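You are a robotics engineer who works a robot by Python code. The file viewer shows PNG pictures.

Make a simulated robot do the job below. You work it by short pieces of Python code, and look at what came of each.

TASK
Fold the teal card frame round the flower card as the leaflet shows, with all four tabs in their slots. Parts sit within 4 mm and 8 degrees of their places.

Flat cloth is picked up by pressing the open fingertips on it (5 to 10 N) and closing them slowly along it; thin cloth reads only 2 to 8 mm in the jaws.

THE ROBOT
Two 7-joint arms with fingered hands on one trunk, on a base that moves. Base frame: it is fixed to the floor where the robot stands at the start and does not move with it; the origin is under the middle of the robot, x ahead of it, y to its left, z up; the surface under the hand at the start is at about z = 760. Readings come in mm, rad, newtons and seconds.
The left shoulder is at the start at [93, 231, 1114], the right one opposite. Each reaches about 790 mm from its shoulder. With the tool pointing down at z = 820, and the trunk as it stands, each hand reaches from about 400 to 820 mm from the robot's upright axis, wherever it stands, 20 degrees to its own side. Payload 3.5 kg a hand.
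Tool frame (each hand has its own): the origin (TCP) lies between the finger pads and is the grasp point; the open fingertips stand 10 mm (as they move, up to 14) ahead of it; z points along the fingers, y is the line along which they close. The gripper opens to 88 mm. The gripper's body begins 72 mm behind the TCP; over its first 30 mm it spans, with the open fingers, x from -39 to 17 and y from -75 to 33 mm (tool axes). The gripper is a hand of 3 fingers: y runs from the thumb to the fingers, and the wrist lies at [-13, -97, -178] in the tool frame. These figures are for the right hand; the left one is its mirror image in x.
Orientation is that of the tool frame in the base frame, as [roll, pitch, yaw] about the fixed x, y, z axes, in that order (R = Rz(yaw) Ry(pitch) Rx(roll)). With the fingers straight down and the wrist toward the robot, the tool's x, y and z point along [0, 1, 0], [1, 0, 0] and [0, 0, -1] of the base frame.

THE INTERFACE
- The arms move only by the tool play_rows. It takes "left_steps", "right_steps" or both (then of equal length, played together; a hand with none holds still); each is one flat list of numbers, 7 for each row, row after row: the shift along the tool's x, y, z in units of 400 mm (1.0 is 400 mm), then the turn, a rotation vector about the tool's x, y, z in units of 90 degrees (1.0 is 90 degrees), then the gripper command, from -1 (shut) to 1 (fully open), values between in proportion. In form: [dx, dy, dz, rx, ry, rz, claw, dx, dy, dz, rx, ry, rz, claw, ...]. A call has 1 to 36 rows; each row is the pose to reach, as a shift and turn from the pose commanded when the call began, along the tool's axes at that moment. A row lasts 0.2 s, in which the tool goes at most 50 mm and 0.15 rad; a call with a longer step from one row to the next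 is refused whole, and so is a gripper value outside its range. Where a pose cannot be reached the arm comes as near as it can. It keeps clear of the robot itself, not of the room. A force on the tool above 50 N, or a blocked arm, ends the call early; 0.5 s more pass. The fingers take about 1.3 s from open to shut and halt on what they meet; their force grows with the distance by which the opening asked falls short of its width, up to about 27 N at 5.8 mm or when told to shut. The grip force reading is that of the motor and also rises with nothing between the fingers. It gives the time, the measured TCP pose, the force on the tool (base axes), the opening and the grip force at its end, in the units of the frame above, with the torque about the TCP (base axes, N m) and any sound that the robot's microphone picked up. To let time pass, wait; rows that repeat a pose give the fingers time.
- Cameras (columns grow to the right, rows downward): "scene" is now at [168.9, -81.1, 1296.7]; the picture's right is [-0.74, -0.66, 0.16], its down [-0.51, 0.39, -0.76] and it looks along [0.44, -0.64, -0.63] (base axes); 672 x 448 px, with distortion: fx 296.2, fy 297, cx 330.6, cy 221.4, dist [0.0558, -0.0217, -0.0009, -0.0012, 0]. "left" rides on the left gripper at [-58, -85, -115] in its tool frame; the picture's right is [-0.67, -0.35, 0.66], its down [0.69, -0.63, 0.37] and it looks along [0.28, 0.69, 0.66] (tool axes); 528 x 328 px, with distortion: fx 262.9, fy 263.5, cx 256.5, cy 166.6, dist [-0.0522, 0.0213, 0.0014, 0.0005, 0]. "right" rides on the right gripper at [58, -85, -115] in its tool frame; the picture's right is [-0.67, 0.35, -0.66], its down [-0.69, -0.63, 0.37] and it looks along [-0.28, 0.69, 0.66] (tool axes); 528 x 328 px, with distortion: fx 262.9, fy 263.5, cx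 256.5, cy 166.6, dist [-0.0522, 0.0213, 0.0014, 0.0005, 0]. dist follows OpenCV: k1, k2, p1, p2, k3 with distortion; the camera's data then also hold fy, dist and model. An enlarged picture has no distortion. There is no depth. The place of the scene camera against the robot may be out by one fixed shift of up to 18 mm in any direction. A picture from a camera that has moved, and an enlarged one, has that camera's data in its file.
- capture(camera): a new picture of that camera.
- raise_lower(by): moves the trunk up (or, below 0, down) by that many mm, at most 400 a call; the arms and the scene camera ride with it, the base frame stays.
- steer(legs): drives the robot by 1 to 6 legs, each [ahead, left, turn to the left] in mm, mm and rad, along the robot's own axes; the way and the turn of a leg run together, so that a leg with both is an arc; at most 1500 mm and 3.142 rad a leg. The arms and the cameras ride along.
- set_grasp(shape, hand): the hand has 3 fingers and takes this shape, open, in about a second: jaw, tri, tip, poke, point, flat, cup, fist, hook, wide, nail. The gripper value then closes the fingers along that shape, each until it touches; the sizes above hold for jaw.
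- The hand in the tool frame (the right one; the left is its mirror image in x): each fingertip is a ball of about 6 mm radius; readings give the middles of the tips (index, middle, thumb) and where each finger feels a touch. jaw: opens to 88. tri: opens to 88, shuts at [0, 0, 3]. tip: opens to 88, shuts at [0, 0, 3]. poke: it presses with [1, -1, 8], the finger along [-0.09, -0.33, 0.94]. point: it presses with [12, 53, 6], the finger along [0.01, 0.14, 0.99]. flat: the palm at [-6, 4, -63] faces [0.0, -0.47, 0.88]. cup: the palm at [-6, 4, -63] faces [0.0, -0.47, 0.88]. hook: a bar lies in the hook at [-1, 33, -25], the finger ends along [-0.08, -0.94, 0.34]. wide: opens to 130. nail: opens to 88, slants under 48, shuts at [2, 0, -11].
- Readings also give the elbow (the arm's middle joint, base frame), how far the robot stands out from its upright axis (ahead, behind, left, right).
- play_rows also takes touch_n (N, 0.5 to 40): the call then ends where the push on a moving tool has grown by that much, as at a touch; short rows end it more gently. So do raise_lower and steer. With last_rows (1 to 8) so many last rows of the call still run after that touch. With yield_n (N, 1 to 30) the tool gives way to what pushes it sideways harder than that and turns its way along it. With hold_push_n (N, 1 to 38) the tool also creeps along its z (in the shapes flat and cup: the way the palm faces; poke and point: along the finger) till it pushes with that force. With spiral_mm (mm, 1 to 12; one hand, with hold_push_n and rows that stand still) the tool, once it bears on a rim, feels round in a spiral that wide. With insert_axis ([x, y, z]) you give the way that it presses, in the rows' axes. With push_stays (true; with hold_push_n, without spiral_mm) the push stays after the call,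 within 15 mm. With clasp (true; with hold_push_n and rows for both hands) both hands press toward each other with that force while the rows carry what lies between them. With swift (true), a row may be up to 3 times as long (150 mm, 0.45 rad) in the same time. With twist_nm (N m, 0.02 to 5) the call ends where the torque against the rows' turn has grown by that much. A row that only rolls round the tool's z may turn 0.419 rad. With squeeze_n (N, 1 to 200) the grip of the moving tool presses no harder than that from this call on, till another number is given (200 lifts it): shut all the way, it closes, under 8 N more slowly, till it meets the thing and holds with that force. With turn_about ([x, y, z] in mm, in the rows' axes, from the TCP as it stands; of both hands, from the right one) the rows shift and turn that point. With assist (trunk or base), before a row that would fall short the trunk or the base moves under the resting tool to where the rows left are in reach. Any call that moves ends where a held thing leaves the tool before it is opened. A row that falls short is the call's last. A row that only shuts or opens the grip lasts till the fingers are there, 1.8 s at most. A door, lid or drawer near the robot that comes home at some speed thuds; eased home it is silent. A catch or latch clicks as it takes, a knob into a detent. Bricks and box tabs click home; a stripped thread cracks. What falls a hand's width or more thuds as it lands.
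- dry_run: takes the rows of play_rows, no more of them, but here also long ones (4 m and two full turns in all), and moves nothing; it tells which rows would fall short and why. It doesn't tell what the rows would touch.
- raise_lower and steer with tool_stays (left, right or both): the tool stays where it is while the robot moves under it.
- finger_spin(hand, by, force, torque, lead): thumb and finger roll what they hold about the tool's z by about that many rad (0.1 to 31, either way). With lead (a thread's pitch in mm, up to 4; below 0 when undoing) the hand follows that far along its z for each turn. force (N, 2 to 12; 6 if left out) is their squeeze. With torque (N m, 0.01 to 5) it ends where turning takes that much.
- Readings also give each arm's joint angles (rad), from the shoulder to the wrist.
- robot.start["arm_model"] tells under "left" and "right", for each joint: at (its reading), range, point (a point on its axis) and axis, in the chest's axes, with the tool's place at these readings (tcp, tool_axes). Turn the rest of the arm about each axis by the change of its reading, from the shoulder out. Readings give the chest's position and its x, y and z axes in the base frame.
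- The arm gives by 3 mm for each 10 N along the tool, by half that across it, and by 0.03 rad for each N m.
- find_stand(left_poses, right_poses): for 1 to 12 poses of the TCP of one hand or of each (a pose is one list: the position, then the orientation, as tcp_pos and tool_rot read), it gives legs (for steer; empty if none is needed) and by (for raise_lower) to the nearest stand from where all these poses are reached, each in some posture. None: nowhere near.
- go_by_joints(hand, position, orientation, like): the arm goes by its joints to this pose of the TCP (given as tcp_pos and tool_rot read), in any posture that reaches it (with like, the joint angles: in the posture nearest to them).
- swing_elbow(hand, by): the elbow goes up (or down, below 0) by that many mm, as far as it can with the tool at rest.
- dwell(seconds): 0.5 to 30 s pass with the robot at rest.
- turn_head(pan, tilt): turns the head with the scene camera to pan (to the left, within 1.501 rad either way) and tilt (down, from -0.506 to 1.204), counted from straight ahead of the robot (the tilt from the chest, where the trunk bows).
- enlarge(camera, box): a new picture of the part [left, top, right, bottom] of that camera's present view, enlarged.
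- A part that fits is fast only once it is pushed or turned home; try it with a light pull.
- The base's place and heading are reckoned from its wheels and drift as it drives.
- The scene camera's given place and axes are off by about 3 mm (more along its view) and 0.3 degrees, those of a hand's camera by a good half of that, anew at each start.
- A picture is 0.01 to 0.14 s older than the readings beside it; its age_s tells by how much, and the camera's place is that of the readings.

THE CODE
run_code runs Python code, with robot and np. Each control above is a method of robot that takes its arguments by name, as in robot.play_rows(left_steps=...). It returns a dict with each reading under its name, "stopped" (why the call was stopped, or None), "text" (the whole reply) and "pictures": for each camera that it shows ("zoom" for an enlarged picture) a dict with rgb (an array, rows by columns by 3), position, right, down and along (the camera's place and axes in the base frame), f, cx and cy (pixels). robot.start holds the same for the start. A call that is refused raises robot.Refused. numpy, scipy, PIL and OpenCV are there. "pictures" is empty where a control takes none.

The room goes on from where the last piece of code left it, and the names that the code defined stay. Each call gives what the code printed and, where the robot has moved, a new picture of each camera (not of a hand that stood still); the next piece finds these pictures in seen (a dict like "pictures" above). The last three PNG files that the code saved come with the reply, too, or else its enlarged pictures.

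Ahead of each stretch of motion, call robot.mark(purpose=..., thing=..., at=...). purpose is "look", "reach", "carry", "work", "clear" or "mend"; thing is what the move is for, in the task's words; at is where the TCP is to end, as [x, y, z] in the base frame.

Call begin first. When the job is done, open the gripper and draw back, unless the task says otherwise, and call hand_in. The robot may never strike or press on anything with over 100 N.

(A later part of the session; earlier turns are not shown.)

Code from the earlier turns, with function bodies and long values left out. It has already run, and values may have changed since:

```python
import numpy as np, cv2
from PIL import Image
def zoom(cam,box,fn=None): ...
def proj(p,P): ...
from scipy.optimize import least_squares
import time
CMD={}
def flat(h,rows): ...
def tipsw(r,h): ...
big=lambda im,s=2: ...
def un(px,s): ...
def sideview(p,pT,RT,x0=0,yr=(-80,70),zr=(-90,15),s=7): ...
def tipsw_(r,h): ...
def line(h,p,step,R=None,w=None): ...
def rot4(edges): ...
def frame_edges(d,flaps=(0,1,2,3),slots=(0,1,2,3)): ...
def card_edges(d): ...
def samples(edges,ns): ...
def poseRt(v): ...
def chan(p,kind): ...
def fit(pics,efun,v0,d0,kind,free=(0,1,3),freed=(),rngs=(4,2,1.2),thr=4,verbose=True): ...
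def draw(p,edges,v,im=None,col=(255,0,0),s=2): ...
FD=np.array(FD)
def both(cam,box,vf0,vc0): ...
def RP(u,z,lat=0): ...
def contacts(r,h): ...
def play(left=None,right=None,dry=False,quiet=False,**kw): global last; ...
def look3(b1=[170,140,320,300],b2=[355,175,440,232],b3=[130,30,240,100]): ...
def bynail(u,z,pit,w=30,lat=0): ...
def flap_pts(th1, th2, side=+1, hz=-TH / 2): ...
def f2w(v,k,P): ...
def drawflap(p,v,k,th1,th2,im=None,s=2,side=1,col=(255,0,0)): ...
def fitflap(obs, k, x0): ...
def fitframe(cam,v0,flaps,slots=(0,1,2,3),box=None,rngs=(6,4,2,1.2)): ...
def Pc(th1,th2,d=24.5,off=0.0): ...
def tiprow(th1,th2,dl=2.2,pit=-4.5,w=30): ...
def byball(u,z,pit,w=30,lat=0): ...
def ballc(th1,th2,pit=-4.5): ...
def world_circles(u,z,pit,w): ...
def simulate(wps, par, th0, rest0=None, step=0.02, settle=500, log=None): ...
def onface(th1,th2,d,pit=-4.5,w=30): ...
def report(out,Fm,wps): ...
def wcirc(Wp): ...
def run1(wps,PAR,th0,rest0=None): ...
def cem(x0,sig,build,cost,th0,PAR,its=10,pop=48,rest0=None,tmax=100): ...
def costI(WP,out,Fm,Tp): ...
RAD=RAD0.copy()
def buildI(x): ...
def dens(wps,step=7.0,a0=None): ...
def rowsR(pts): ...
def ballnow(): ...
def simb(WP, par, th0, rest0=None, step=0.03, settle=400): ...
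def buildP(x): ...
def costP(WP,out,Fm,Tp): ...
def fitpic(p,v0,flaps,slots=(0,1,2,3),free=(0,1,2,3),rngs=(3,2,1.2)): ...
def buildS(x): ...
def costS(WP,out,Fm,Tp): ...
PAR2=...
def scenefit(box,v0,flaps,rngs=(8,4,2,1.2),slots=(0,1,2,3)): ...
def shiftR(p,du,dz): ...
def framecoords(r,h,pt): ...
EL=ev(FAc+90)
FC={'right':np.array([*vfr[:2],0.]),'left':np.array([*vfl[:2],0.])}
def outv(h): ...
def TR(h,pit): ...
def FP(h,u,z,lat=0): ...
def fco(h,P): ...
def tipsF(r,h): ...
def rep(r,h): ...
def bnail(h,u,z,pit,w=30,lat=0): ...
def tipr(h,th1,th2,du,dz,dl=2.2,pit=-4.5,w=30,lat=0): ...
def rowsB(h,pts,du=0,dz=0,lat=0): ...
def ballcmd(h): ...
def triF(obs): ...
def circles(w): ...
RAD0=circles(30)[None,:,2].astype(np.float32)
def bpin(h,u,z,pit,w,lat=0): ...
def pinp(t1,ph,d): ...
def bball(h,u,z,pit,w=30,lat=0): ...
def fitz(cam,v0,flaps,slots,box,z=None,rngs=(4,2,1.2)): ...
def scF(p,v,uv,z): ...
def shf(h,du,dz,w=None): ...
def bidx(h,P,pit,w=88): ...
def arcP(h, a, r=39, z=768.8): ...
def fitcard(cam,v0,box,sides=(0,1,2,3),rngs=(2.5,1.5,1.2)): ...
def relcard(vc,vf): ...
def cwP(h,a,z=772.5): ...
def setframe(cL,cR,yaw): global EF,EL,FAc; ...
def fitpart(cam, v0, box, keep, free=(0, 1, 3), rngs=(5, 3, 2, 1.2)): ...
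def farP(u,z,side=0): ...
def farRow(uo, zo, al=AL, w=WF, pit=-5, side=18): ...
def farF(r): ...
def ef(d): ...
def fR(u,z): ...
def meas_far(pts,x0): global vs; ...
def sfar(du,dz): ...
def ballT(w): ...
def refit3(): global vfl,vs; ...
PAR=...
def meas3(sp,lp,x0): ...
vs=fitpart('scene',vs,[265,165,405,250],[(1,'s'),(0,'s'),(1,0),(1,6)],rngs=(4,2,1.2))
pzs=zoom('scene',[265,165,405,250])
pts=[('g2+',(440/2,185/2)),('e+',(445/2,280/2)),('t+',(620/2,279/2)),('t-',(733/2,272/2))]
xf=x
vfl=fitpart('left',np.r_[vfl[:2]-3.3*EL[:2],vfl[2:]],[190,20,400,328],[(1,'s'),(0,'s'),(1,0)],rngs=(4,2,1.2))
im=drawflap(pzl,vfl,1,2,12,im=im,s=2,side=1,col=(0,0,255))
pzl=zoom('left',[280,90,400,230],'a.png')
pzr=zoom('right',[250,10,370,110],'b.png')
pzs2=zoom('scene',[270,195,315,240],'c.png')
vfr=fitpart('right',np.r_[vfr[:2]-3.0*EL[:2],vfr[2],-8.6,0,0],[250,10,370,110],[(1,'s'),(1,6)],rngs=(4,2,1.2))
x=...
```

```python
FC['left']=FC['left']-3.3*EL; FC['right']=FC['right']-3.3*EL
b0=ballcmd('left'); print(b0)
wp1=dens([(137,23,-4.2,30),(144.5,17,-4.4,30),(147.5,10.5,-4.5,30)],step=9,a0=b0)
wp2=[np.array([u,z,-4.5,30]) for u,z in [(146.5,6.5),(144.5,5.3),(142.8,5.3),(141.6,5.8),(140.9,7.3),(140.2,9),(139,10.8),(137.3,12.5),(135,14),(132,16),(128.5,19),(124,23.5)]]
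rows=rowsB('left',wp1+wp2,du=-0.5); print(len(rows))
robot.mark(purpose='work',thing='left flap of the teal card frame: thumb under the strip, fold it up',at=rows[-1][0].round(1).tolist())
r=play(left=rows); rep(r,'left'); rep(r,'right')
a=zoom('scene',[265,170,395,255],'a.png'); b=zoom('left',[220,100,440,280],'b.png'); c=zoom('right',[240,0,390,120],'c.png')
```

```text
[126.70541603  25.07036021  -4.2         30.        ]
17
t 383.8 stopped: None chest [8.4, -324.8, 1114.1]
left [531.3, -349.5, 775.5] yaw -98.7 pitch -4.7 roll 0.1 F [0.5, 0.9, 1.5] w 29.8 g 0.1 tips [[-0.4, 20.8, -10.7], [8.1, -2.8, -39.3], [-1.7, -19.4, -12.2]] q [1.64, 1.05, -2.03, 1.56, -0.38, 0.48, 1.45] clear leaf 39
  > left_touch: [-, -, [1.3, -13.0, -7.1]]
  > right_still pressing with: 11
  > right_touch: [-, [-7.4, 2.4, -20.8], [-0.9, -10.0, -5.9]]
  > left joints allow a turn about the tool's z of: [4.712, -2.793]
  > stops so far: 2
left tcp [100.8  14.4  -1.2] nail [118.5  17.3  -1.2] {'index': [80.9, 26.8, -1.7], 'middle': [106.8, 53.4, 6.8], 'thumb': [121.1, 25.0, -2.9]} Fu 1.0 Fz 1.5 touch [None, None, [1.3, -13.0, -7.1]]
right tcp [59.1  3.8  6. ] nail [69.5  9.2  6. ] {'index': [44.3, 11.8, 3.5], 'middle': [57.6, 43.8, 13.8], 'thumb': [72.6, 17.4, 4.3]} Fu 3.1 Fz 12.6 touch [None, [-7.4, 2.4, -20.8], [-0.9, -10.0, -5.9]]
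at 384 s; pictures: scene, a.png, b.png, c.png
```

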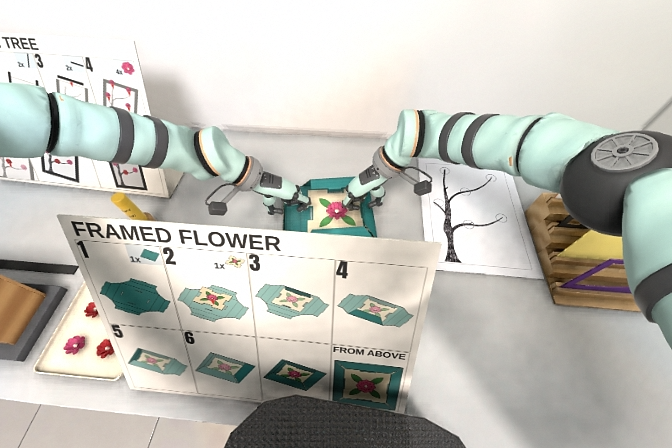

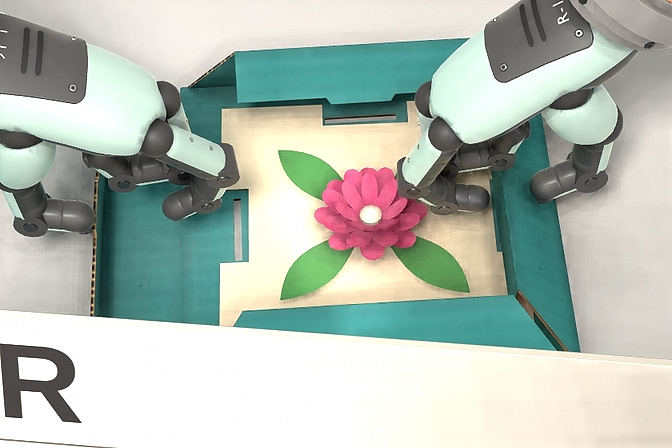

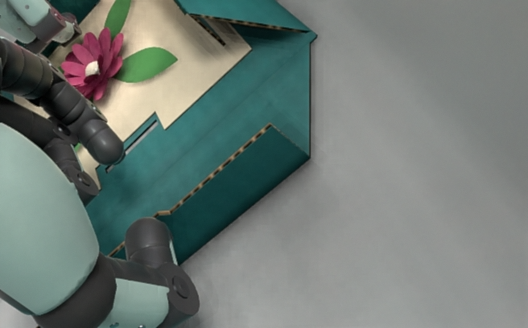

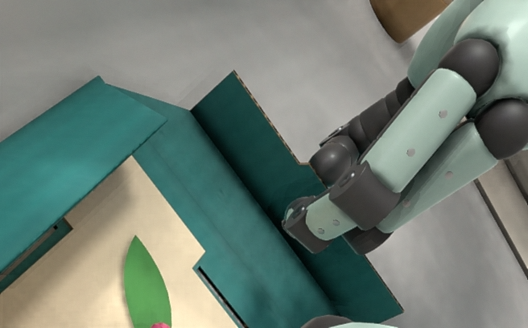

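```python
pzl=b; pzr=c; pzs=a
x=fitflap([(pzl,vfl,'h2+',-1,(310,157)),(pzl,vfl,'e+',-1,(271,126)),(pzl,vfl,'t+',-1,(159,215))],1,[5,75])
x=fitflap([(pzr,vfr,'h2+',1,(192,109)),(pzr,vfr,'e+',1,(234,71)),(pzr,vfr,'e-',1,(401,314))],1,[5,75]); print(Pc(*x))
print(triF([(pzl,vfl,(270,124)),(pzr,vfr,(234,71))]),triF([(pzl,vfl,(310,156)),(pzr,vfr,(192,109))]),triF([(pzl,vfl,(312,39)),(pzr,vfr,(104,82))]))
```

```text
angles [ 5.7 76.4] res mm [ 2.6 -9.6  7.1 -6.7  5.2 -3. ]
angles [  6.9 101.5] res mm [-2.5 -4.4 -4.5 -3.2 -0.9 -1.9]
[105.56989172  27.28749494]
(array([-47.5, 114.7,  21.9]), [0.7, 0.7]) (array([-47.8, 116.5,   1.4]), [0.9, 0.9]) (array([-73. ,  83. ,   0.6]), [0.7, 0.7])
at 384 s; pictures: none, as the robot has not moved
```

```python
def cornerfit(obs,v0,free=(0,1,3)):
    # obs: (pic, point in frame coords, pixel)
    def pose(x):
        v=np.array(v0,float); v[list(free)]=x; return v
    def res(x):
        v=pose(x); Rv,t=poseRt(v); return np.concatenate([(proj(p,t+Rv@np.array(P,float))-np.array(uv))/p['f']*np.linalg.norm(np.asarray(p['position'])-v[:3]) for p,P,uv in obs])
    s=least_squares(res,np.array(v0,float)[list(free)]); print(pose(s.x).round(1),s.fun.round(1)); return pose(s.x)
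v1=cornerfit([(pzs,(57.7,16.07,0),(328,118)),(pzs,(57.7,-16.07,0),(396,114)),(pzs,(16.07,57.7,0),(234,199)),(pzs,(-16.07,57.7,0),(236,261))],vs)
vs=fitpart('scene',v1,[265,165,405,250],[(1,'s'),(0,'s')],rngs=(3,2,1.2))
d=vs[:2]-np.array([515.97,-456.36]); print('shift',d,'yaw',vs[3])
vfl=fitpart('left',np.r_[vfl[:2]+d,vfl[2],vs[3]-0.2,0,0],[220,100,440,280],[(1,'s'),(1,6)],rngs=(4,2,1.2))
vfr=fitpart('right',np.r_[vfr[:2]+d,vfr[2],vs[3]+0.3,0,0],[240,0,390,120],[(1,'s'),(1,6)],rngs=(4,2,1.2))
x=fitflap([(pzl,vfl,'h2+',-1,(310,157)),(pzl,vfl,'e+',-1,(271,126)),(pzl,vfl,'t+',-1,(159,215))],1,[5,75])
x=fitflap([(pzr,vfr,'h2+',1,(192,109)),(pzr,vfr,'e+',1,(234,71)),(pzr,vfr,'e-',1,(401,314))],1,[5,75]); print(Pc(*x))
pz=zoom('scene',[265,165,405,250]); im=draw(pz,frame_edges(FD,flaps=()),vs,col=(255,255,0),s=2); im=drawflap(pz,vs,1,*x,im=im,s=2)
for k in (2,3): im=drawflap(pz,vs,k,134.5,134,im=im,s=2,side=-1,col=(255,255,0))
im=drawflap(pz,vs,0,*xf,im=im,s=2,side=-1)
Image.fromarray(im).save('a.png')
Image.fromarray(drawflap(pzl,vfl,1,*x,s=2,side=-1,im=draw(pzl,frame_edges(FD,flaps=()),vfl,col=(255,255,0),s=2))).save('b.png')
```

```text
[ 517.  -455.2  761.5  -10.2    0.     0. ] [-0.9 -0.   0.9 -0.2  0.1  0.1 -0.1  0.1]
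pose [ 517.73 -454.43  761.5   -10.12    0.      0.  ] dims [] n 45 mad 0.21
shift [1.76289598 1.93151673] yaw -10.11692756519801
pose [ 519.29 -451.09  762.38  -10.28    0.      0.  ] dims [] n 36 mad 0.09
pose [ 521.16 -447.44  761.2    -9.54    0.      0.  ] dims [] n 26 mad 0.06
angles [ 0.9 90.9] res mm [-0.2  0.1  0.3 -0.1 -0.1 -0.1]
angles [ 2.7 96.8] res mm [-0.6 -0.8 -1.3 -0.5  0.5 -0.5]
[109.47669636  25.74049032]
at 384 s; pictures: a.png, b.png
```

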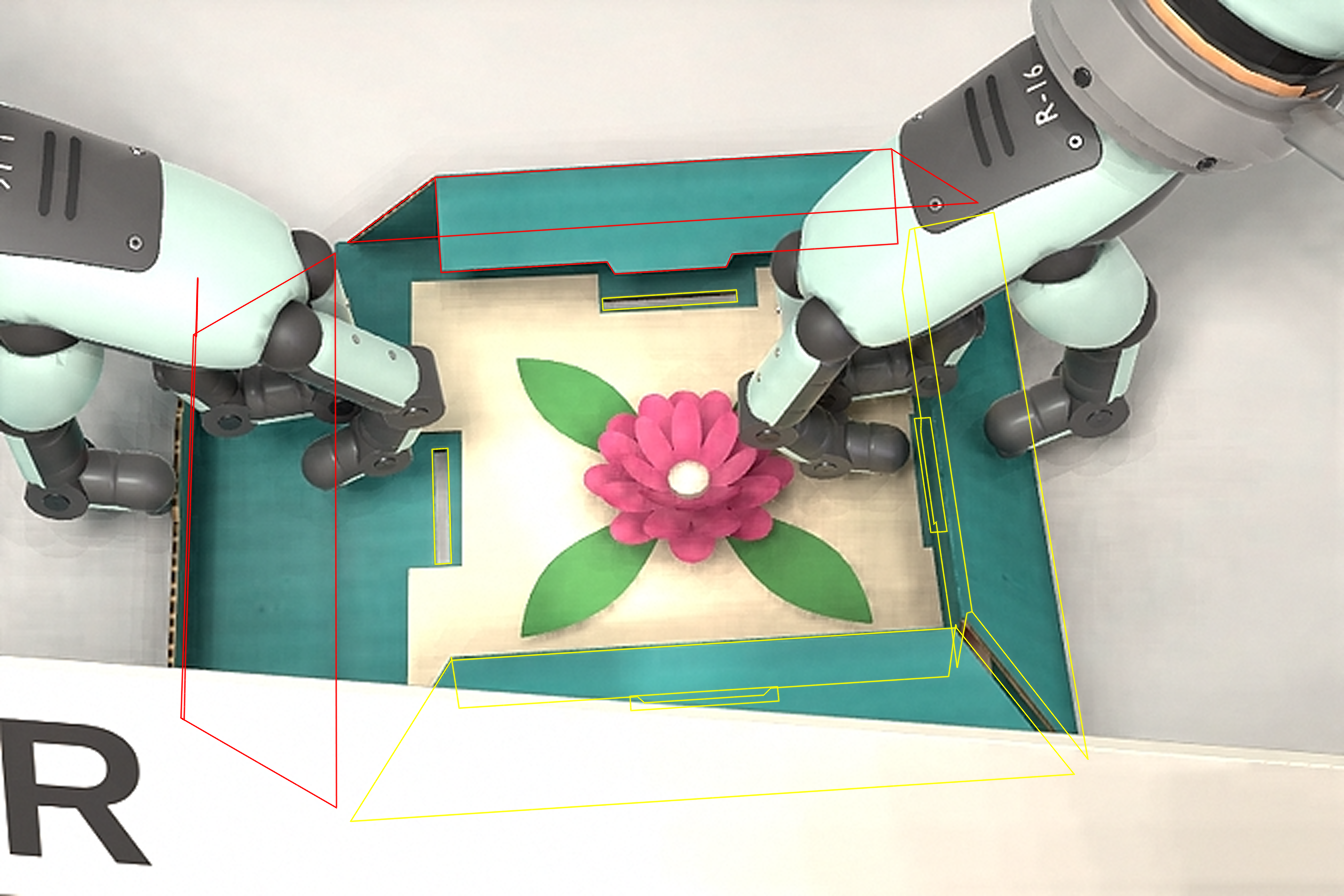

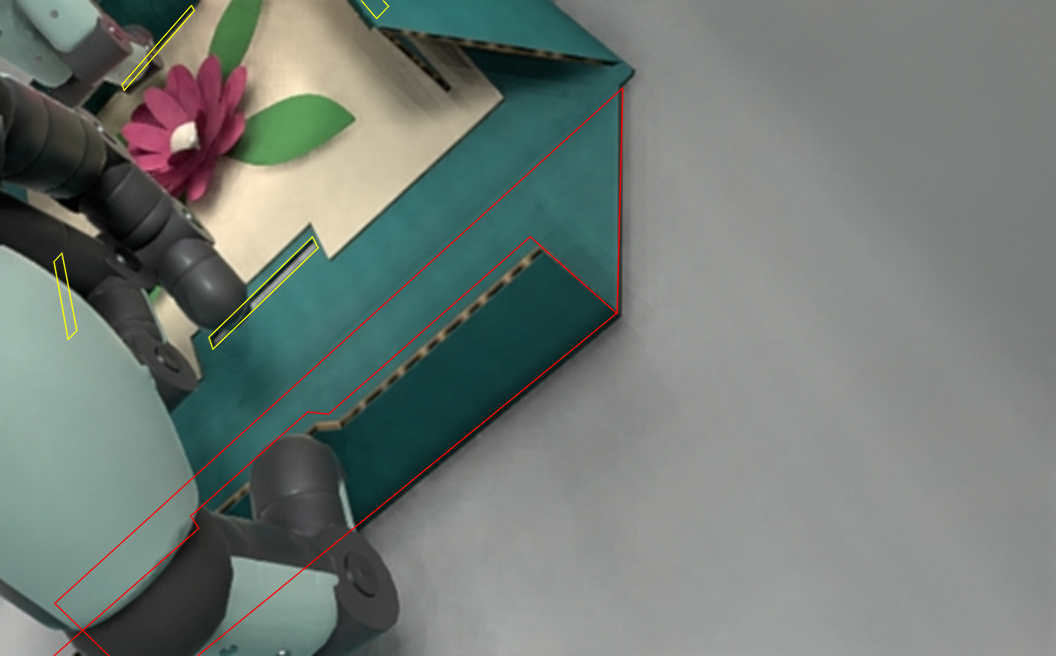

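```python
oldL=FC['left'].copy(); oldR=FC['right'].copy()
setframe(oldL[:2]+np.array([2.4,1.0]),oldR[:2]+np.array([2.4,1.0]),-10.1)
b0=ballcmd('left'); print(b0, fco('left',CMD['left'][0]))
W1=[(121,25,-4.5,30),(124.5,20,-4.5,30),(124.5,14,-4.5,30),(120,21,-4.5,30),(113,29.5,-3,30),(103,37,-1,30),(90,42.5,0,30),(76,45,1,30),(73.5,45.5,3,30),(73.5,40.5,6,30),(78.5,34,9,30),(85,27,12,30)]
o=run1(W1,PAR,(1,89),(0,50))
W2=[(121,25,-4.5,30),(122,19,-4.5,30),(121.5,15,-4.5,30),(118.5,22,-4.5,30),(112.5,29.5,-3,30),(103,37,-1,30),(90,42.5,0,30),(76,45,1,30),(73.5,45.5,3,30),(73.5,40.5,6,30),(78.5,34,9,30),(85,27,12,30)]
o=run1(W2,PAR,(1,89),(0,50))
```

```text
[122.04646588  23.5         -4.5         30.        ] [100.96990641  14.32601244  -5.04704168]
[124.  20.  -4.  30.]   0/ 78   0/ 78   0/ 78   0/ 78   0/ 75   0/ 81
[124.  14.  -4.  30.]   0/ 74   0/ 74   0/ 74   0/ 73   0/ 70   0/ 77
[120.  21.  -4.  30.]  10/ 78  10/ 78   9/ 78  10/ 77   9/ 74  10/ 81
[113.  30.  -3.  30.]  25/ 79  25/ 79  25/ 79  25/ 79  24/ 75  26/ 82
[103  37  -1  30]  44/ 80  44/ 80  43/ 80  43/ 80  42/ 77  45/ 83
[90. 42.  0. 30.]  65/ 76  65/ 76  65/ 77  65/ 76  63/ 75  67/ 77
[76 45  1 30]  84/ 70  87/ 64  88/ 63  87/ 65  86/ 65  89/ 64
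[74. 46.  3. 30.]  85/ 72  89/ 64  91/ 61  89/ 65  88/ 64  90/ 64
[74. 40.  6. 30.]  82/ 95  86/ 91  88/ 89  86/ 91  85/ 92  88/ 90
[78. 34.  9. 30.]  73/130  76/134  78/135  76/134  75/135  78/132
[85 27 12 30]  45/147  52/151  55/153  54/153  50/151  54/151
[85 27 12 30]  40/145  49/149  53/152  53/152  47/149  51/149
rest              39/101  43/105  45/108  54/118  42/105  44/105
Fmax [ 3.2  8.8 12.5  8.6  8.7  8.6]
tip [ 5.  5.  5.  3.  4. 27.]
[122.  19.  -4.  30.]   0/ 84   0/ 84   0/ 84   0/ 84   0/ 81   0/ 87
[122.  15.  -4.  30.]   0/ 84   0/ 84   0/ 84   0/ 84   0/ 80   0/ 88
[118.  22.  -4.  30.]  10/ 82  10/ 82  10/ 83  10/ 82  10/ 78  10/ 86
[112.  30.  -3.  30.]  24/ 82  24/ 82  24/ 82  24/ 82  24/ 78  25/ 86
[103  37  -1  30]  42/ 82  42/ 82  42/ 82  42/ 82  41/ 78  43/ 85
[90. 42.  0. 30.]  64/ 78  64/ 78  64/ 79  64/ 78  63/ 77  65/ 80
[76 45  1 30]  83/ 72  87/ 66  87/ 66  86/ 66  85/ 66  88/ 66
[74. 46.  3. 30.]  84/ 73  89/ 65  90/ 62  89/ 65  88/ 65  90/ 65
[74. 40.  6. 30.]  82/ 96  86/ 91  87/ 90  86/ 91  85/ 92  87/ 91
[78. 34.  9. 30.]  73/130  76/133  77/135  76/133  75/135  78/132
[85 27 12 30]  45/146  52/151  55/153  54/153  50/151  54/151
[85 27 12 30]  39/145  49/149  53/152  53/152  47/148  51/149
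rest              38/100  43/105  44/108  54/118  42/105  44/105
Fmax [ 2.7  8.4 12.   8.3  8.4  8.1]
tip [ 1.  1.  3.  1.  4. 27.]
at 384 s; pictures: none, as the robot has not moved
```

```python
wp=dens([(123.5,19.5,-4.5,30),(123.5,14.5,-4.5,30),(119.5,21.5,-4.5,30),(113,29.5,-3,30),(103,37,-1,30),(90,42.5,0,30),(76,45,1,30)],step=6.5,a0=b0)
lats=np.linspace(-4.8,-2,len(wp))
rows=[bball('left',a[0],a[1],a[2],a[3],l) for a,l in zip(wp,lats)]; rows+=[rows[-1]]*2; print(len(rows))
robot.mark(purpose='work',thing='left flap of the teal card frame: raise the wall over its crease',at=rows[-1][0].round(1).tolist())
r=play(left=rows); rep(r,'left'); rep(r,'right')
pzs=zoom('scene',[265,165,405,250],'a.png'); pzl=zoom('left',[220,100,440,280],'b.png'); pzr=zoom('right',[240,0,390,120],'c.png')
```

```text
16
t 387.2 stopped: None chest [8.9, -325.2, 1113.5]
left [526.8, -392.2, 794.7] yaw -100.3 pitch 0.7 roll -0.1 F [-0.1, 0.5, -0.3] w 30.4 g 0.1 tips [[-0.4, 20.8, -10.7], [8.1, -2.8, -39.3], [-1.0, -20.3, -11.7]] q [1.82, 0.89, -2.17, 1.53, -0.39, 0.46, 1.64] clear leaf 73
  > left_mean force: [0.1, 0.17, 0.59]
  > right_mean force: [0.05, 1.01, 11.48]
  > right_still pressing with: 11
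  > right_touch: [-, [-8.2, 0.2, -19.4], [-0.9, -11.6, -5.0]]
  > left joints allow a turn about the tool's z of: [6.283, -2.967]
  > stops so far: 2
left tcp [56.5 33.6 -3.2] nail [74.1 38.1 -3.1] {'index': [35.6, 44.0, -3.6], 'middle': [58.8, 72.9, 5.0], 'thumb': [76.6, 45.6, -4.1]} Fu 0.2 Fz 0.6 touch None
right tcp [58.8  3.6  3.6] nail [69.5  9.1  4. ] {'index': [44.0, 11.6, 0.7], 'middle': [57.3, 42.8, 11.3], 'thumb': [73.9, 17.2, 1.9]} Fu -1.0 Fz 11.5 touch [None, [-8.2, 0.2, -19.4], [-0.9, -11.6, -5.0]]
at 387 s; pictures: scene, left, a.png, b.png, c.png
```

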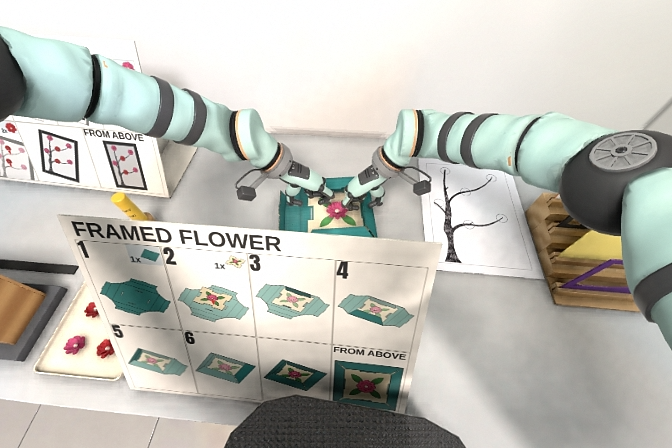

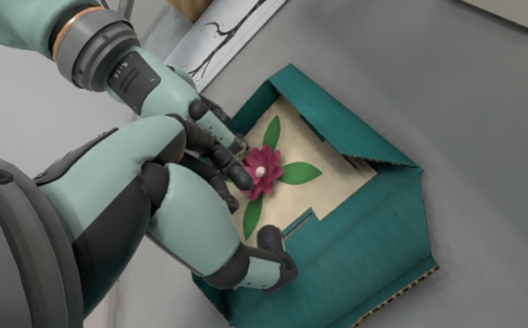

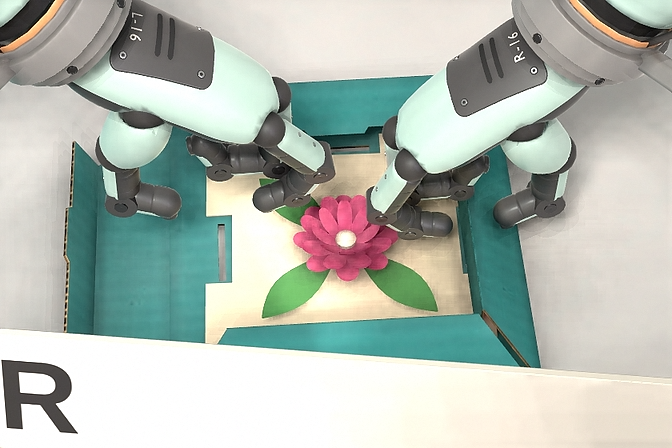

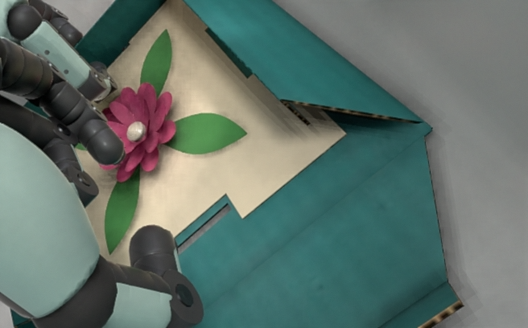

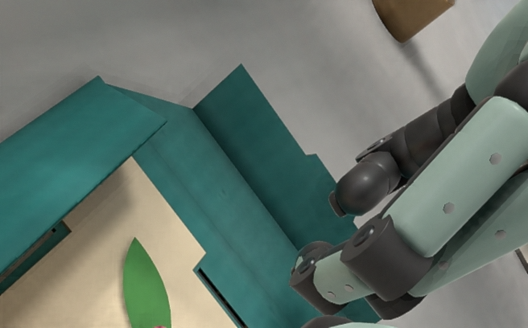

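```python
vs=fitpart('scene',vs,[265,165,405,250],[(1,'s'),(0,'s')],rngs=(3,2,1.2))
vfl=fitpart('left',vfl,[220,100,440,280],[(1,'s'),(1,6)],rngs=(4,2,1.2))
vfr=fitpart('right',vfr,[240,0,390,120],[(1,'s'),(1,6)],rngs=(4,2,1.2))
x=fitflap([(pzl,vfl,'h2+',1,(447,281)),(pzl,vfl,'e+',1,(461,301))],1,[2,70])
x=fitflap([(pzr,vfr,'h2+',1,(193,108)),(pzr,vfr,'e+',1,(242,64)),(pzr,vfr,'t+',1,(315,153))],1,[2,70]); print(Pc(*x))
x=fitflap([(pzs,vs,'e-',1,(75,141)),(pzs,vs,'t+',1,(65,254))],1,[2,70]); print(Pc(*x))
Wd=[(121,25,-4.5,30),(123,21,-4.5,30),(122.5,18,-4.5,30),(119.5,23,-4.5,30),(113,31,-3,30),(103,38,-1,30),(90,43.5,0,30),(76,46,1,30)]
PX=np.array([(0.35,m1,22,sb,0,0,24.5,mu) for sb in (46,32) for m1 in (28,36,44) for mu in (0.4,0.7,1.0)])
o=run1(Wd,PX,(1,89),(0,50))
```

```text
pose [ 518.1  -454.51  761.5   -10.13    0.      0.  ] dims [] n 38 mad 0.23
pose [ 517.36 -452.79  762.38  -10.15    0.      0.  ] dims [] n 38 mad 0.15
pose [ 520.66 -447.02  761.2    -8.25    0.      0.  ] dims [] n 26 mad 0.08
angles [-0.2 66.1] res mm [ 0.2 -0.3  0.  -0. ]
angles [ 6.2 83.3] res mm [-1.3 -2.6 -2.6 -2.1 -1.  -0.9]
[113.56952265  28.09503437]
angles [ 2.7 65. ] res mm [-0.3 -0.1  0.3  0.1]
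[122.7858052   24.28346794]
[123.  21.  -4.  30.]   8/ 71   2/ 79   0/ 82   7/ 72   2/ 80   0/ 82   6/ 73   1/ 80   0/ 82   7/ 72   2/ 79   0/ 82   6/ 73   1/ 80   0/ 82   5/ 75   1/ 80   0/ 82
[122.  18.  -4.  30.]  10/ 67   2/ 79   0/ 82   9/ 69   1/ 80   0/ 82   8/ 71   1/ 81   0/ 82   8/ 70   1/ 80   0/ 82   7/ 72   1/ 80   0/ 82   6/ 73   0/ 81   0/ 82
[120.  23.  -4.  30.]  18/ 66   9/ 80   7/ 83  17/ 69   9/ 81   7/ 83  16/ 71   8/ 81   7/ 83  16/ 70   9/ 80   7/ 83  15/ 72   8/ 81   7/ 83  14/ 74   8/ 82   7/ 83
[113  31  -3  30]  33/ 65  24/ 79  22/ 82  31/ 69  23/ 80  21/ 82  29/ 72  23/ 81  21/ 83  29/ 71  23/ 80  21/ 82  27/ 75  23/ 81  21/ 83  24/ 78  22/ 81  21/ 83
[103  38  -1  30]  48/ 68  41/ 80  39/ 84  45/ 76  41/ 82  39/ 84  38/ 84  39/ 83  38/ 84  46/ 72  41/ 81  39/ 84  41/ 80  40/ 82  38/ 84  26/ 96  38/ 85  38/ 85
[90. 44.  0. 30.]  69/ 65  63/ 77  60/ 81  58/ 83  54/ 89  50/ 92   4/ 62   8/ 65  11/ 68  67/ 69  62/ 78  60/ 81  61/ 79  60/ 80  59/ 82   0/ 71  13/ 74  45/ 97
[76 46  1 30]  82/ 70  80/ 73  79/ 75  22/ 58  11/ 55   7/ 55   0/ 57   0/ 57   0/ 57  81/ 72  80/ 73  80/ 74  71/ 86  70/ 86  69/ 87   0/ 71  10/ 71  18/ 70
[76 46  1 30]  81/ 72  80/ 73  79/ 75  13/ 53   8/ 54   6/ 55   0/ 57   0/ 57   0/ 57  81/ 73  80/ 73  80/ 74  70/ 87  69/ 87  68/ 88   0/ 71  10/ 71  18/ 70
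rest              36/ 49  34/ 49  33/ 49  13/ 53   8/ 54   5/ 55   0/ 57   0/ 57   0/ 57  49/ 57  48/ 57  48/ 57  39/ 57  38/ 57  37/ 57   0/ 71  10/ 71  18/ 70
Fmax [1.2 1.4 1.4 1.5 1.4 1.4 1.4 1.5 1.5 1.3 1.5 1.5 1.6 1.6 1.6 1.5 1.6 1.7]
tip [48.  4.  3. 54.  4.  3. 60. 23. 19. 57.  3.  2. 65. 30. 16. 72. 58. 53.]
at 387 s; pictures: 617_zoom.png, 618_zoom.png, 619_zoom.png
```

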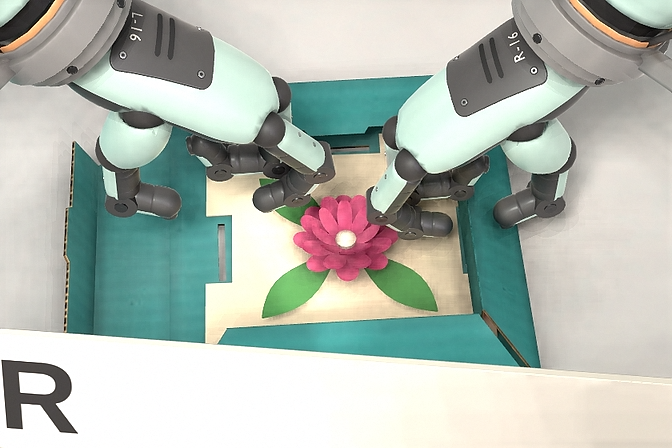

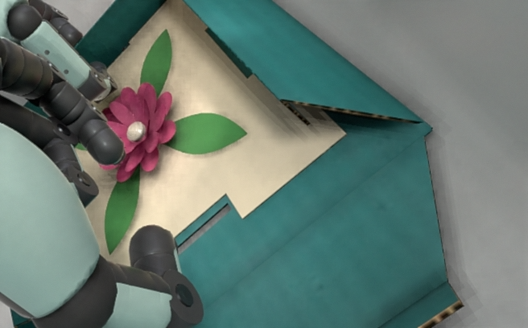

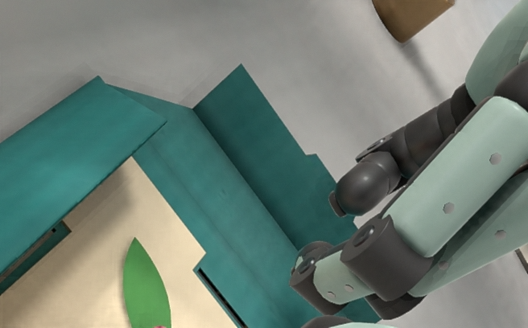

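```python
PY=np.array([(0.35,m1,22,sb,du,dz,24.5,mu) for (sb,m1) in ((46,28),(36,36),(32,46)) for mu in (0.4,1.0) for du,dz in ((0,0),(1.2,1.2),(-1.2,-1))])
PY[:,0]=np.where(PY[:,7]>0.5,0.7,0.35)
W3=[(131,7,-4.5,30),(124,7,-4.5,30),(121.5,10,-4.5,30),(119,17,-4.5,30),(113.5,26.5,-3,30),(105,34.5,-2,30),(95.5,40,-1,30),(84.5,43,0,30),(75,43.5,1,30),(73,43.5,3,30),(73.5,39.5,6,30),(78.5,33.5,9,30),(85,27,12,30)]
o=run1(W3,PY,(0,66),(0,66))
```

```text
[124.   7.  -4.  30.]   0/ 66   0/ 66   1/ 68   0/ 67   0/ 66   0/ 70   0/ 66   0/ 66   1/ 68   0/ 67   0/ 66   0/ 70   0/ 66   0/ 66   1/ 68   0/ 67   0/ 66   0/ 70
[122.  10.  -4.  30.]   4/ 75   3/ 72   5/ 78   3/ 76   3/ 73   3/ 82   4/ 75   3/ 72   5/ 78   3/ 76   3/ 72   3/ 81   4/ 75   3/ 72   5/ 77   3/ 76   3/ 72   3/ 80
[119.  17.  -4.  30.]  15/ 75  13/ 72  16/ 79  14/ 76  14/ 71  15/ 82  15/ 75  12/ 73  16/ 79  14/ 76  14/ 71  14/ 81  14/ 75  11/ 74  16/ 79  14/ 76  13/ 72  14/ 81
[114.  26.  -3.  30.]  28/ 77  23/ 78  34/ 75  30/ 73  26/ 73  32/ 79  25/ 80  21/ 81  33/ 76  29/ 74  25/ 75  32/ 78  22/ 85  18/ 84  30/ 79  28/ 77  23/ 78  32/ 78
[105.  34.  -2.  30.]  41/ 83  32/ 86  53/ 65  46/ 74  39/ 78  52/ 69  32/ 93  27/ 92  51/ 70  45/ 75  36/ 82  51/ 70  22/100  21/ 96  49/ 79  44/ 78  31/ 87  51/ 72
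[96. 40. -1. 30.]  41/ 98  35/ 97  70/ 52  61/ 75  49/ 85  70/ 52  15/ 88  16/ 86  69/ 58  60/ 76  46/ 87  70/ 54   0/ 76   0/ 72  65/ 76  58/ 79  31/100  69/ 56
[84. 43.  0. 30.]   8/ 68   6/ 67  82/ 73  75/ 78  58/ 91  85/ 62   0/ 71   0/ 67  78/ 80  74/ 79  54/ 94  83/ 68   0/ 76   0/ 72  67/ 93  68/ 86   1/ 71  81/ 73
[75. 44.  1. 30.]   0/ 66   0/ 66  79/ 91  81/ 84  62/ 98  90/ 78   0/ 71   0/ 67  71/ 97  79/ 86  42/ 85  88/ 79   0/ 76   0/ 72  46/ 95  66/ 97   1/ 71  84/ 85
[73. 44.  3. 30.]   0/ 66   0/ 66  76/ 94  81/ 86  59/ 99  90/ 80   0/ 71   0/ 67  70/ 99  79/ 88  28/ 69  88/ 82   0/ 76   0/ 72  41/ 77  65/100   1/ 71  83/ 88
[74. 40.  6. 30.]   0/ 66   0/ 66  74/108  79/102  29/ 71  88/102   0/ 71   0/ 67  66/111  77/103  22/ 66  87/102   0/ 76   0/ 72  40/ 73  58/111   1/ 71  81/105
[78. 34.  9. 30.]   0/ 66   0/ 66  59/130  70/131  17/ 66  74/136   0/ 71   0/ 67  55/130  68/130  21/ 66  74/136   0/ 76   0/ 72  35/ 69  47/127   1/ 71  71/134
[85 27 12 30]   0/ 66   0/ 66  42/147  49/149  16/ 66  52/153   0/ 71   0/ 67  40/147  50/149  21/ 66  54/154   0/ 76   0/ 72  30/ 64  30/141   1/ 71  54/154
[85 27 12 30]   0/ 66   0/ 66  39/147  45/146  16/ 66  49/151   0/ 71   0/ 67  40/147  48/148  21/ 66  53/153   0/ 76   0/ 72  30/ 64  30/141   1/ 71  53/153
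rest               0/ 66   0/ 66  37/101  35/103  16/ 66  44/107   0/ 71   0/ 67  42/111  43/113  21/ 66  52/118   0/ 76   0/ 72  40/ 73  37/109   1/ 71  53/122
Fmax [ 1.3  0.9  3.5  2.7  1.  11.3  1.5  1.1  3.7  2.2  1.2  9.5  1.5  1.1  3.1  1.7  1.4  3.7]
tip [ 42.  36.  30.  74.  66.  84.  61.  51.  46. 109.  95.  49.  76.  63.  72. 140. 120. 106.]
at 387 s; pictures: none, as the robot has not moved
```

```python
print(RAD0)
t0=time.time(); o=simb(np.repeat(np.array(W3,float)[None],18*30,0),np.tile(PY,(30,1)),(0,66),(0,66),step=0.04); print(time.time()-t0)
```

```text
[[6.2 1.  6.2 6.2 6.2 6.  1.  5.8 5.6 6.4 6.  6.  6. ]]
1.2903130054473877
at 387 s; pictures: none, as the robot has not moved
```

```python
PZ=np.array([(mn,m1,22,sb,du,dz,24.5,mu) for (sb,m1) in ((46,28),(42,36),(40,44)) for mn,mu in ((0.35,0.5),(0.7,1.0)) for du,dz in ((1.2,1.2),(-1.2,-0.8),(-1,1.2))])
def buildQ(x): return np.array([(131,7,-4.5,30)]+[(a[0],max(a[1],5.3),np.clip(a[2],-5,14),30) for a in x])
def costQ(WP,out,Fm,Tp):
    rs=out[-1][1]; th=out[-1][0]
    c=(np.maximum(102-rs[:,1],0)/6)**2+(np.maximum(38-rs[:,0],0)/8)**2+(np.maximum(Fm-6,0)/2)**2+(np.maximum(Tp-120,0)/60)**2+(np.maximum(th[:,1]-158,0)/4)**2
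    for i in range(3,WP.shape[1]):
        cu,cz=wcirc(WP[:,i]); fl=np.where(cu<25+RAD0*0.6,16,np.where(cu<85,3,-1)); c+=(np.maximum(fl+RAD0-cz,0)**2).sum(1)
    L=np.hypot(np.diff(WP[:,:,0],axis=1),np.diff(WP[:,:,1],axis=1)).sum(1)
    return c+L/100
inits=[[(124,5.5,-4.5),(118,7,-4.5),(114,14,-4),(109,23,-3),(101,32,-2),(92,38,-1),(82,42,0),(73,43,2),(72,39,6),(78.5,33,9),(85,27,12)],
       [(126,9,-4.5),(121,14,-4.5),(117,21,-4),(110,29,-3),(100,36,-2),(88,41,-1),(76,43,0),(70,42,2),(72,38,6),(78.5,33,9),(85,27,12)]]
sols=[]
for x0 in inits:
    xb,xm=cem(x0,[[2.5,2.5,1]]*11,buildQ,costQ,(0,66),PZ,its=16,pop=72,rest0=(0,66),tmax=70); sols.append((xb,xm)); print(buildQ(xm).round(1).tolist())
```

```text
cost 1.6517665534098884 its 16 54
[[131.0, 7.0, -4.5, 30.0], [122.9, 6.5, -4.1, 30.0], [120.6, 5.3, -5.0, 30.0], [109.5, 13.3, -5.0, 30.0], [103.7, 14.0, -3.0, 30.0], [98.5, 24.2, -2.8, 30.0], [86.8, 34.7, 0.0, 30.0], [75.7, 37.1, 1.2, 30.0], [68.3, 38.0, 0.6, 30.0], [71.2, 37.6, 5.3, 30.0], [81.5, 36.4, 9.2, 30.0], [88.0, 32.0, 10.1, 30.0]]
cost 2.3960519868811376 its 16 59
[[131.0, 7.0, -4.5, 30.0], [122.9, 6.9, -4.9, 30.0], [119.0, 9.5, -4.4, 30.0], [112.2, 21.1, -2.9, 30.0], [102.4, 14.8, -3.6, 30.0], [94.2, 31.3, -3.8, 30.0], [77.6, 37.6, -0.7, 30.0], [68.3, 37.1, -2.3, 30.0], [62.5, 46.9, 1.9, 30.0], [73.0, 43.1, 6.3, 30.0], [81.6, 38.2, 11.6, 30.0], [92.8, 21.9, 11.4, 30.0]]
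at 387 s; pictures: none, as the robot has not moved
```

```python
for xb,xm in sols:
    o=run1([tuple(a) for a in buildQ(xm)],PZ,(0,66),(0,66))
```

```text
[123.   7.  -4.  30.]   0/ 67   1/ 72   1/ 74   0/ 67   0/ 75   0/ 77   0/ 67   1/ 72   1/ 74   0/ 67   0/ 74   0/ 77   0/ 67   1/ 72   1/ 74   0/ 67   0/ 74   0/ 77
[121.   5.  -5.  30.]   1/ 73   0/ 84   0/ 87   0/ 76  -1/ 85   0/ 87   1/ 73   0/ 84   0/ 86   0/ 76  -1/ 85   0/ 87   1/ 73   0/ 84   0/ 86   0/ 76  -1/ 85   0/ 87
[110.  13.  -5.  30.]  11/128   5/140   9/136  12/129   9/148  13/143  11/128   5/140   9/136  12/129   9/147  13/143  11/127   4/140   9/135  12/128   8/147  13/142
[104.  14.  -3.  30.]   9/144   5/152   9/148  15/152  11/159  15/156   9/144   4/151   8/148  14/151  10/158  15/155   8/143   4/151   8/147  14/151  10/158  14/154
[99. 24. -3. 30.]  30/131  27/140  30/135  36/138  33/146  37/140  29/131  25/139  29/134  35/137  33/145  36/140  28/130  24/138  28/133  35/137  32/145  35/139
[87. 35.  0. 30.]  58/111  56/120  58/113  63/112  62/122  64/113  57/111  54/120  57/113  63/112  61/122  63/114  53/111  48/120  53/113  62/112  61/122  63/114
[76. 37.  1. 30.]  78/101  77/109  78/101  83/100  82/109  83/ 99  77/101  75/110  78/101  82/100  76/119  83/100  73/103  69/112  73/104  82/101  62/120  82/100
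[68. 38.  1. 30.]  91/ 87  90/ 97  91/ 87  81/103  51/114  74/107  90/ 88  88/ 98  90/ 88  63/111  41/116  56/112  86/ 92  82/101  86/ 92  56/111  39/118  52/114
[71. 38.  5. 30.]  86/ 94  84/103  86/ 94  63/113  42/113  55/110  85/ 95  83/104  85/ 95  51/110  39/116  49/113  81/ 97  77/106  81/ 98  50/111  39/118  48/114
[81. 36.  9. 30.]  68/106  66/115  68/107  45/119  34/113  37/112  67/106  64/116  67/107  34/111  35/116  38/114  63/107  58/116  63/109  34/111  36/117  39/115
[88. 32. 10. 30.]  55/122  53/130  55/123  36/127  20/117  23/118  54/122  51/129  54/123  20/115  20/121  23/120  50/120  45/128  50/122  20/116  21/123  24/121
[88. 32. 10. 30.]  55/122  53/130  55/123  36/127  20/118  23/118  54/122  51/130  54/123  20/116  20/121  23/120  50/121  45/128  50/122  20/116  21/123  24/121
rest              45/ 98  44/106  45/102  48/106  39/113  47/110  48/102  46/109  48/106  49/109  39/116  47/113  46/103  42/111  46/107  49/111  39/118  48/114
Fmax [6.9 8.5 6.3 6.  7.5 6.3 6.9 8.7 6.3 6.1 7.6 6.3 6.9 8.8 6.4 6.1 7.6 6.4]
tip [ 58.   0.  75. 135. 101. 133.  85.   5. 100. 121. 109. 121.  74.  45.  90. 123. 112. 125.]
[123.   7.  -5.  30.]   0/ 67   1/ 72   1/ 74   0/ 68   0/ 75   0/ 77   0/ 67   1/ 72   1/ 74   0/ 68   0/ 75   0/ 77   0/ 67   1/ 72   1/ 74   0/ 68   0/ 75   0/ 77
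[119.  10.  -4.  30.]   3/ 82   4/ 92   5/ 92   2/ 84   2/ 96   2/ 95   3/ 82   4/ 92   5/ 91   2/ 84   2/ 95   2/ 95   3/ 82   4/ 92   4/ 91   2/ 84   2/ 95   2/ 94
[112.  21.  -3.  30.]  24/ 91  24/104  26/ 96  23/ 93  23/105  24/107  24/ 91  24/103  26/ 95  22/ 92  23/104  24/106  23/ 91  24/103  25/ 95  22/ 92  23/104  23/106
[102.  15.  -4.  30.]  11/146   7/153  11/150  17/154  13/160  18/157  10/145   7/153  10/149  16/153  13/159  17/156  10/145   6/152  10/148  16/152  12/159  16/155
[94. 31. -4. 30.]  42/115  39/125  42/118  47/117  45/127  48/120  41/115  38/125  41/118  47/117  44/127  47/120  40/115  36/125  39/118  46/117  44/127  46/119
[78. 38. -1. 30.]  74/100  72/109  74/101  78/ 98  77/108  79/ 99  73/100  71/109  73/101  78/ 99  77/109  78/ 99  72/101  70/110  72/102  78/ 99  76/109  78/ 99
[68. 37. -2. 30.]  90/ 92  63/116  90/ 92  88/104  46/115  73/109  89/ 93  54/115  89/ 93  65/112  41/117  55/114  88/ 94  52/114  88/ 94  57/113  41/119  51/115
[63. 47.  2. 30.]  89/ 65  39/107  89/ 66  50/108  37/114  47/111  85/ 71  40/111  82/ 79  48/111  39/117  46/114  78/ 82  41/112  63/100  48/112  40/119  46/115
[73. 43.  6. 30.]  69/ 89  38/107  70/ 90  48/108  36/114  46/111  66/ 92  40/111  50/107  48/111  39/117  46/114  50/105  41/112  50/108  48/112  40/119  46/115
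[82. 38. 12. 30.]  52/106  36/108  53/107  40/113  36/114  43/113  49/108  37/112  43/113  41/115  39/117  45/115  41/113  38/114  45/114  47/114  40/119  46/116
[93. 22. 11. 30.]  20/141   0/131  22/143   2/138   0/137   6/141  16/140   0/135   8/143  22/148   1/142  22/149   4/139   1/138  21/148  25/149   4/144  27/151
[93. 22. 11. 30.]  20/141   0/131  21/143   2/138   0/137   6/141  16/140   0/135   8/143  22/148   1/142  24/150   3/139   0/138  31/153  25/149   3/144  27/151
rest              47/100  38/107  48/104  48/108  36/114  46/111  49/103  40/111  50/107  48/111  39/117  46/114  43/105  40/112  50/113  48/112  40/119  46/115
Fmax [5.4 6.9 6.1 6.  7.2 6.  5.4 6.9 5.9 6.  6.8 5.8 5.4 6.8 5.6 5.9 6.6 5.8]
tip [262.   0. 251.  86.   8. 130. 248.  28. 239. 116.   9. 121. 235.  66. 223. 137.  25. 139.]
at 387 s; pictures: none, as the robot has not moved
```

```python
def circles(w):
    tb=np.array([-(w/2+5.3),-10.8]); th_=tb+[-18.4,-7.6]; ib=np.array([w/2+5.8,-10.5]); ih=ib+[12.7,-5.1]
    c=[(*tb,6.2),(-(w/2+3.75),-7.4,3.5)]+[(*(tb+(th_-tb)*a),6.2) for a in (.33,.66,1)]
    c+=[(*ib,6.0),(w/2+4.1,-7.05,3.5),(*(ib+ih)/2,5.8),(*ih,5.6)]+[(-3,-39.3,6.4),(0,-33,6),(2.5,-26.3,6),(13,-27,6)]
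    return np.array(c)
RAD0=circles(0)[None,:,2].astype(np.float32)
def pol(r_,a,p): return (80+r_*np.cos(np.radians(a)),r_*np.sin(np.radians(a)),p)
x0=[(123,6,-4.5),pol(41,15,-4.5),pol(40.5,30,-4),pol(40.5,48,-3),pol(40.5,66,-2),pol(40.5,84,-1),pol(41,100,0),(67,42,2),(71,38,6),(78.5,33,9),(85,27,12)]
def costQ(WP,out,Fm,Tp):
    rs=out[-1][1]; th=out[-1][0]
    c=(np.maximum(102-rs[:,1],0)/8)**2+(np.maximum(38-rs[:,0],0)/10)**2+(np.maximum(Fm-4.5,0)/2)**2+(np.maximum(Tp-170,0)/40)**2+(np.maximum(th[:,1]-158,0)/4)**2
    for i in range(3,WP.shape[1]):
        cu,cz=wcirc(WP[:,i]); fl=np.where(cu<25+RAD0*0.6,16,np.where(cu<85,3,-1)); c+=(np.maximum(fl+RAD0-cz,0)**2).sum(1)
    L=np.hypot(np.diff(WP[:,:,0],axis=1),np.diff(WP[:,:,1],axis=1)).sum(1)
    return c+L/100
o=run1([tuple(a) for a in buildQ(x0)],PZ,(0,66),(0,66))
xb,xm=cem(x0,[[1.5,1.5,1]]*6+[[3,2.5,2]]*5,buildQ,costQ,(0,66),PZ,its=20,pop=72,rest0=(0,66),tmax=90); print(buildQ(xm).round(1).tolist())
o=run1([tuple(a) for a in buildQ(xm)],PZ,(0,66),(0,66))
```

```text
[123.   6.  -4.  30.]   0/ 66   1/ 71   1/ 73   0/ 66   0/ 73   0/ 76   0/ 66   1/ 71   1/ 73   0/ 66   0/ 73   0/ 76   0/ 66   1/ 71   1/ 73   0/ 66   0/ 73   0/ 76
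[120.  11.  -4.  30.]   6/ 77   7/ 87   8/ 87   6/ 78   5/ 91   5/ 90   6/ 77   7/ 86   8/ 86   5/ 78   5/ 91   5/ 90   6/ 77   7/ 86   8/ 86   5/ 78   5/ 90   5/ 90
[115.  20.  -4.  30.]  22/ 77  24/ 92  25/ 88  22/ 77  22/ 97  23/ 92  22/ 77  24/ 92  25/ 88  22/ 78  22/ 97  23/ 91  21/ 78  24/ 92  25/ 88  22/ 78  22/ 96  23/ 91
[107.  30.  -3.  30.]  40/ 77  46/ 74  47/ 73  42/ 74  44/ 81  44/ 86  37/ 81  45/ 76  46/ 74  41/ 76  43/ 82  44/ 86  32/ 89  45/ 79  46/ 76  40/ 78  43/ 84  43/ 86
[96. 37. -2. 30.]  57/ 80  73/ 37  68/ 52  61/ 73  66/ 60  65/ 78  30/105  73/ 41  68/ 54  60/ 75  66/ 62  65/ 78  11/ 90  67/ 57  67/ 56  58/ 79  65/ 64  64/ 78
[84. 40. -1. 30.]  75/ 83  92/ 25  87/ 56  81/ 72  89/ 36  85/ 71   0/ 68  92/ 26  85/ 63  79/ 75  89/ 39  84/ 72   0/ 69  91/ 28  82/ 73  77/ 79  88/ 40  83/ 74
[73. 40.  0. 30.]  77/ 96 107/ 47  90/ 83  95/ 73 108/ 26  96/ 75   0/ 68 107/ 48  80/ 94  93/ 76 108/ 31  94/ 78   0/ 69 106/ 50  67/103  89/ 83 107/ 40  89/ 84
[67. 42.  2. 30.]  69/100  99/ 76  82/ 90  90/ 79 102/ 71  90/ 81   0/ 68  99/ 75  68/ 98  87/ 83 102/ 71  86/ 85   0/ 69  98/ 77  48/ 78  81/ 90 100/ 74  80/ 92
[71. 38.  6. 30.]  51/106  93/106  74/106  83/102  95/105  83/101   0/ 68  92/105  55/105  79/103  95/104  79/103   0/ 69  91/106  43/ 66  73/106  93/105  72/107
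[78. 33.  9. 30.]  35/116  69/135  60/125  70/130  74/140  70/127   0/ 68  70/135  39/117  66/128  74/140  65/126   0/ 69  70/135  38/ 62  59/126  74/140  58/126
[85. 27. 12. 30.]  18/124  52/152  46/143  52/149  55/156  56/149   0/ 68  54/154  22/127  53/150  56/156  53/147   0/ 69  55/155  33/ 57  44/143  56/156  44/142
[85. 27. 12. 30.]  17/124  50/151  45/143  50/148  55/155  53/147   0/ 68  53/153  22/127  51/148  56/156  53/147   0/ 69  55/155  33/ 57  44/143  56/156  44/142
rest              34/ 78  61/106  45/ 97  49/103  63/110  50/103   0/ 68  65/112  45/ 85  51/108  66/114  52/105   0/ 69  66/115  43/ 66  49/103  67/116  50/102
Fmax [ 1.6 14.9  5.8  2.9 15.1  3.8  1.7 15.5  5.7  2.2 14.9  3.7  1.7 14.7  5.5  1.9 14.7  3.7]
tip [ 40.  91.   0.  55.  66.   0.  59. 102.   0.  76.  18.   0.  70.   0.   0.  95.   0.   0.]
cost 18.258592390945086 its 20 65
[[131.0, 7.0, -4.5, 30.0], [123.9, 9.8, -2.8, 30.0], [119.3, 8.1, -5.0, 30.0], [114.9, 19.9, -5.0, 30.0], [106.5, 29.4, -3.6, 30.0], [97.8, 34.4, -2.8, 30.0], [86.2, 38.3, -0.9, 30.0], [68.9, 41.3, -1.1, 30.0], [69.5, 43.8, 4.0, 30.0], [74.9, 35.9, 11.5, 30.0], [75.4, 34.7, 11.1, 30.0], [86.0, 26.4, 9.1, 30.0]]
[124.  10.  -3.  30.]   0/ 68   1/ 72   2/ 73   0/ 68   0/ 74   0/ 76   0/ 68   1/ 72   2/ 73   0/ 68   0/ 74   0/ 76   0/ 68   1/ 72   1/ 73   0/ 68   0/ 74   0/ 76
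[119.   8.  -5.  30.]   1/ 83   0/ 98   0/ 97   0/ 86  -1/ 99  -1/ 98   1/ 83   0/ 98   0/ 97   0/ 85  -1/ 99  -1/ 98   0/ 83   0/ 98   0/ 97   0/ 85  -1/ 98  -1/ 97
[115.  20.  -5.  30.]  21/ 81  20/103  20/ 96  18/ 85  18/104  19/ 98  20/ 81  19/103  20/ 96  18/ 85  18/104  18/ 97  20/ 82  19/103  20/ 96  18/ 85  18/104  18/ 97
[107.  29.  -4.  30.]  41/ 83  33/111  41/ 97  38/ 87  39/110  40/ 98  40/ 84  23/111  41/ 97  38/ 87  39/111  39/ 98  37/ 87  18/113  35/100  38/ 87  39/111  39/ 98
[98. 34. -3. 30.]  57/ 88  28/117  58/ 99  54/ 92  55/120  57/101  56/ 88  19/120  58/ 99  54/ 92  55/120  56/101  23/111   4/ 92   8/ 95  54/ 92  54/120  56/100
[86. 38. -1. 30.]  77/ 85   3/ 76  79/ 92  75/ 90  76/117  77/ 95  76/ 86   0/ 78  78/ 92  74/ 90  73/117  77/ 94   0/ 73   0/ 80   0/ 76  74/ 90  39/119  77/ 94
[69. 41. -1. 30.]  86/ 86   0/ 75  85/ 88  92/ 78  91/ 90  92/ 80  79/ 93   0/ 78  79/ 94  89/ 82  79/100  88/ 84   0/ 73   0/ 80   0/ 76  84/ 87  17/ 81  84/ 89
[70. 44.  4. 30.]  80/ 85   0/ 75  80/ 86  85/ 78  83/ 89  86/ 79  74/ 91   0/ 78  74/ 92  82/ 82  74/ 98  83/ 83   0/ 73   0/ 80   0/ 76  78/ 87  17/ 81  78/ 88
[75. 36. 12. 30.]  68/115   0/ 75  68/115  74/115  74/121  75/114  62/117   0/ 78  62/117  70/115  62/122  71/114   0/ 73   0/ 80   0/ 76  66/116  17/ 81  67/116
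[75. 35. 11. 30.]  67/120   0/ 75  67/119  73/120  73/126  74/119  61/121   0/ 78  62/120  70/120  62/125  71/119   0/ 73   0/ 80   0/ 76  65/120  17/ 81  66/119
[86. 26.  9. 30.]  44/145   0/ 75  46/145  50/151  52/156  54/151  38/143   0/ 78  39/143  50/150  39/148  51/148   0/ 73   0/ 80   0/ 76  44/145  16/ 81  45/145
[86. 26.  9. 30.]  42/144   0/ 75  45/145  48/149  50/154  51/149  37/143   0/ 78  39/143  49/149  39/148  51/148   0/ 73   0/ 80   0/ 76  44/145  16/ 81  45/145
rest              46/ 99   0/ 75  47/ 99  47/105  53/110  49/105  48/101   0/ 78  49/101  50/108  51/106  51/107   0/ 73   0/ 80   0/ 76  50/105  17/ 81  52/105
Fmax [ 6.2  5.8  6.6  3.7 10.4  4.8  5.5  5.8  6.2  3.8  9.   4.7  2.3  5.5  3.6  3.9  7.1  4.7]
tip [12.  3.  3.  3.  3.  3. 30.  3.  3. 12.  3.  3. 49.  3.  3. 32.  3.  3.]
at 387 s; pictures: none, as the robot has not moved
```

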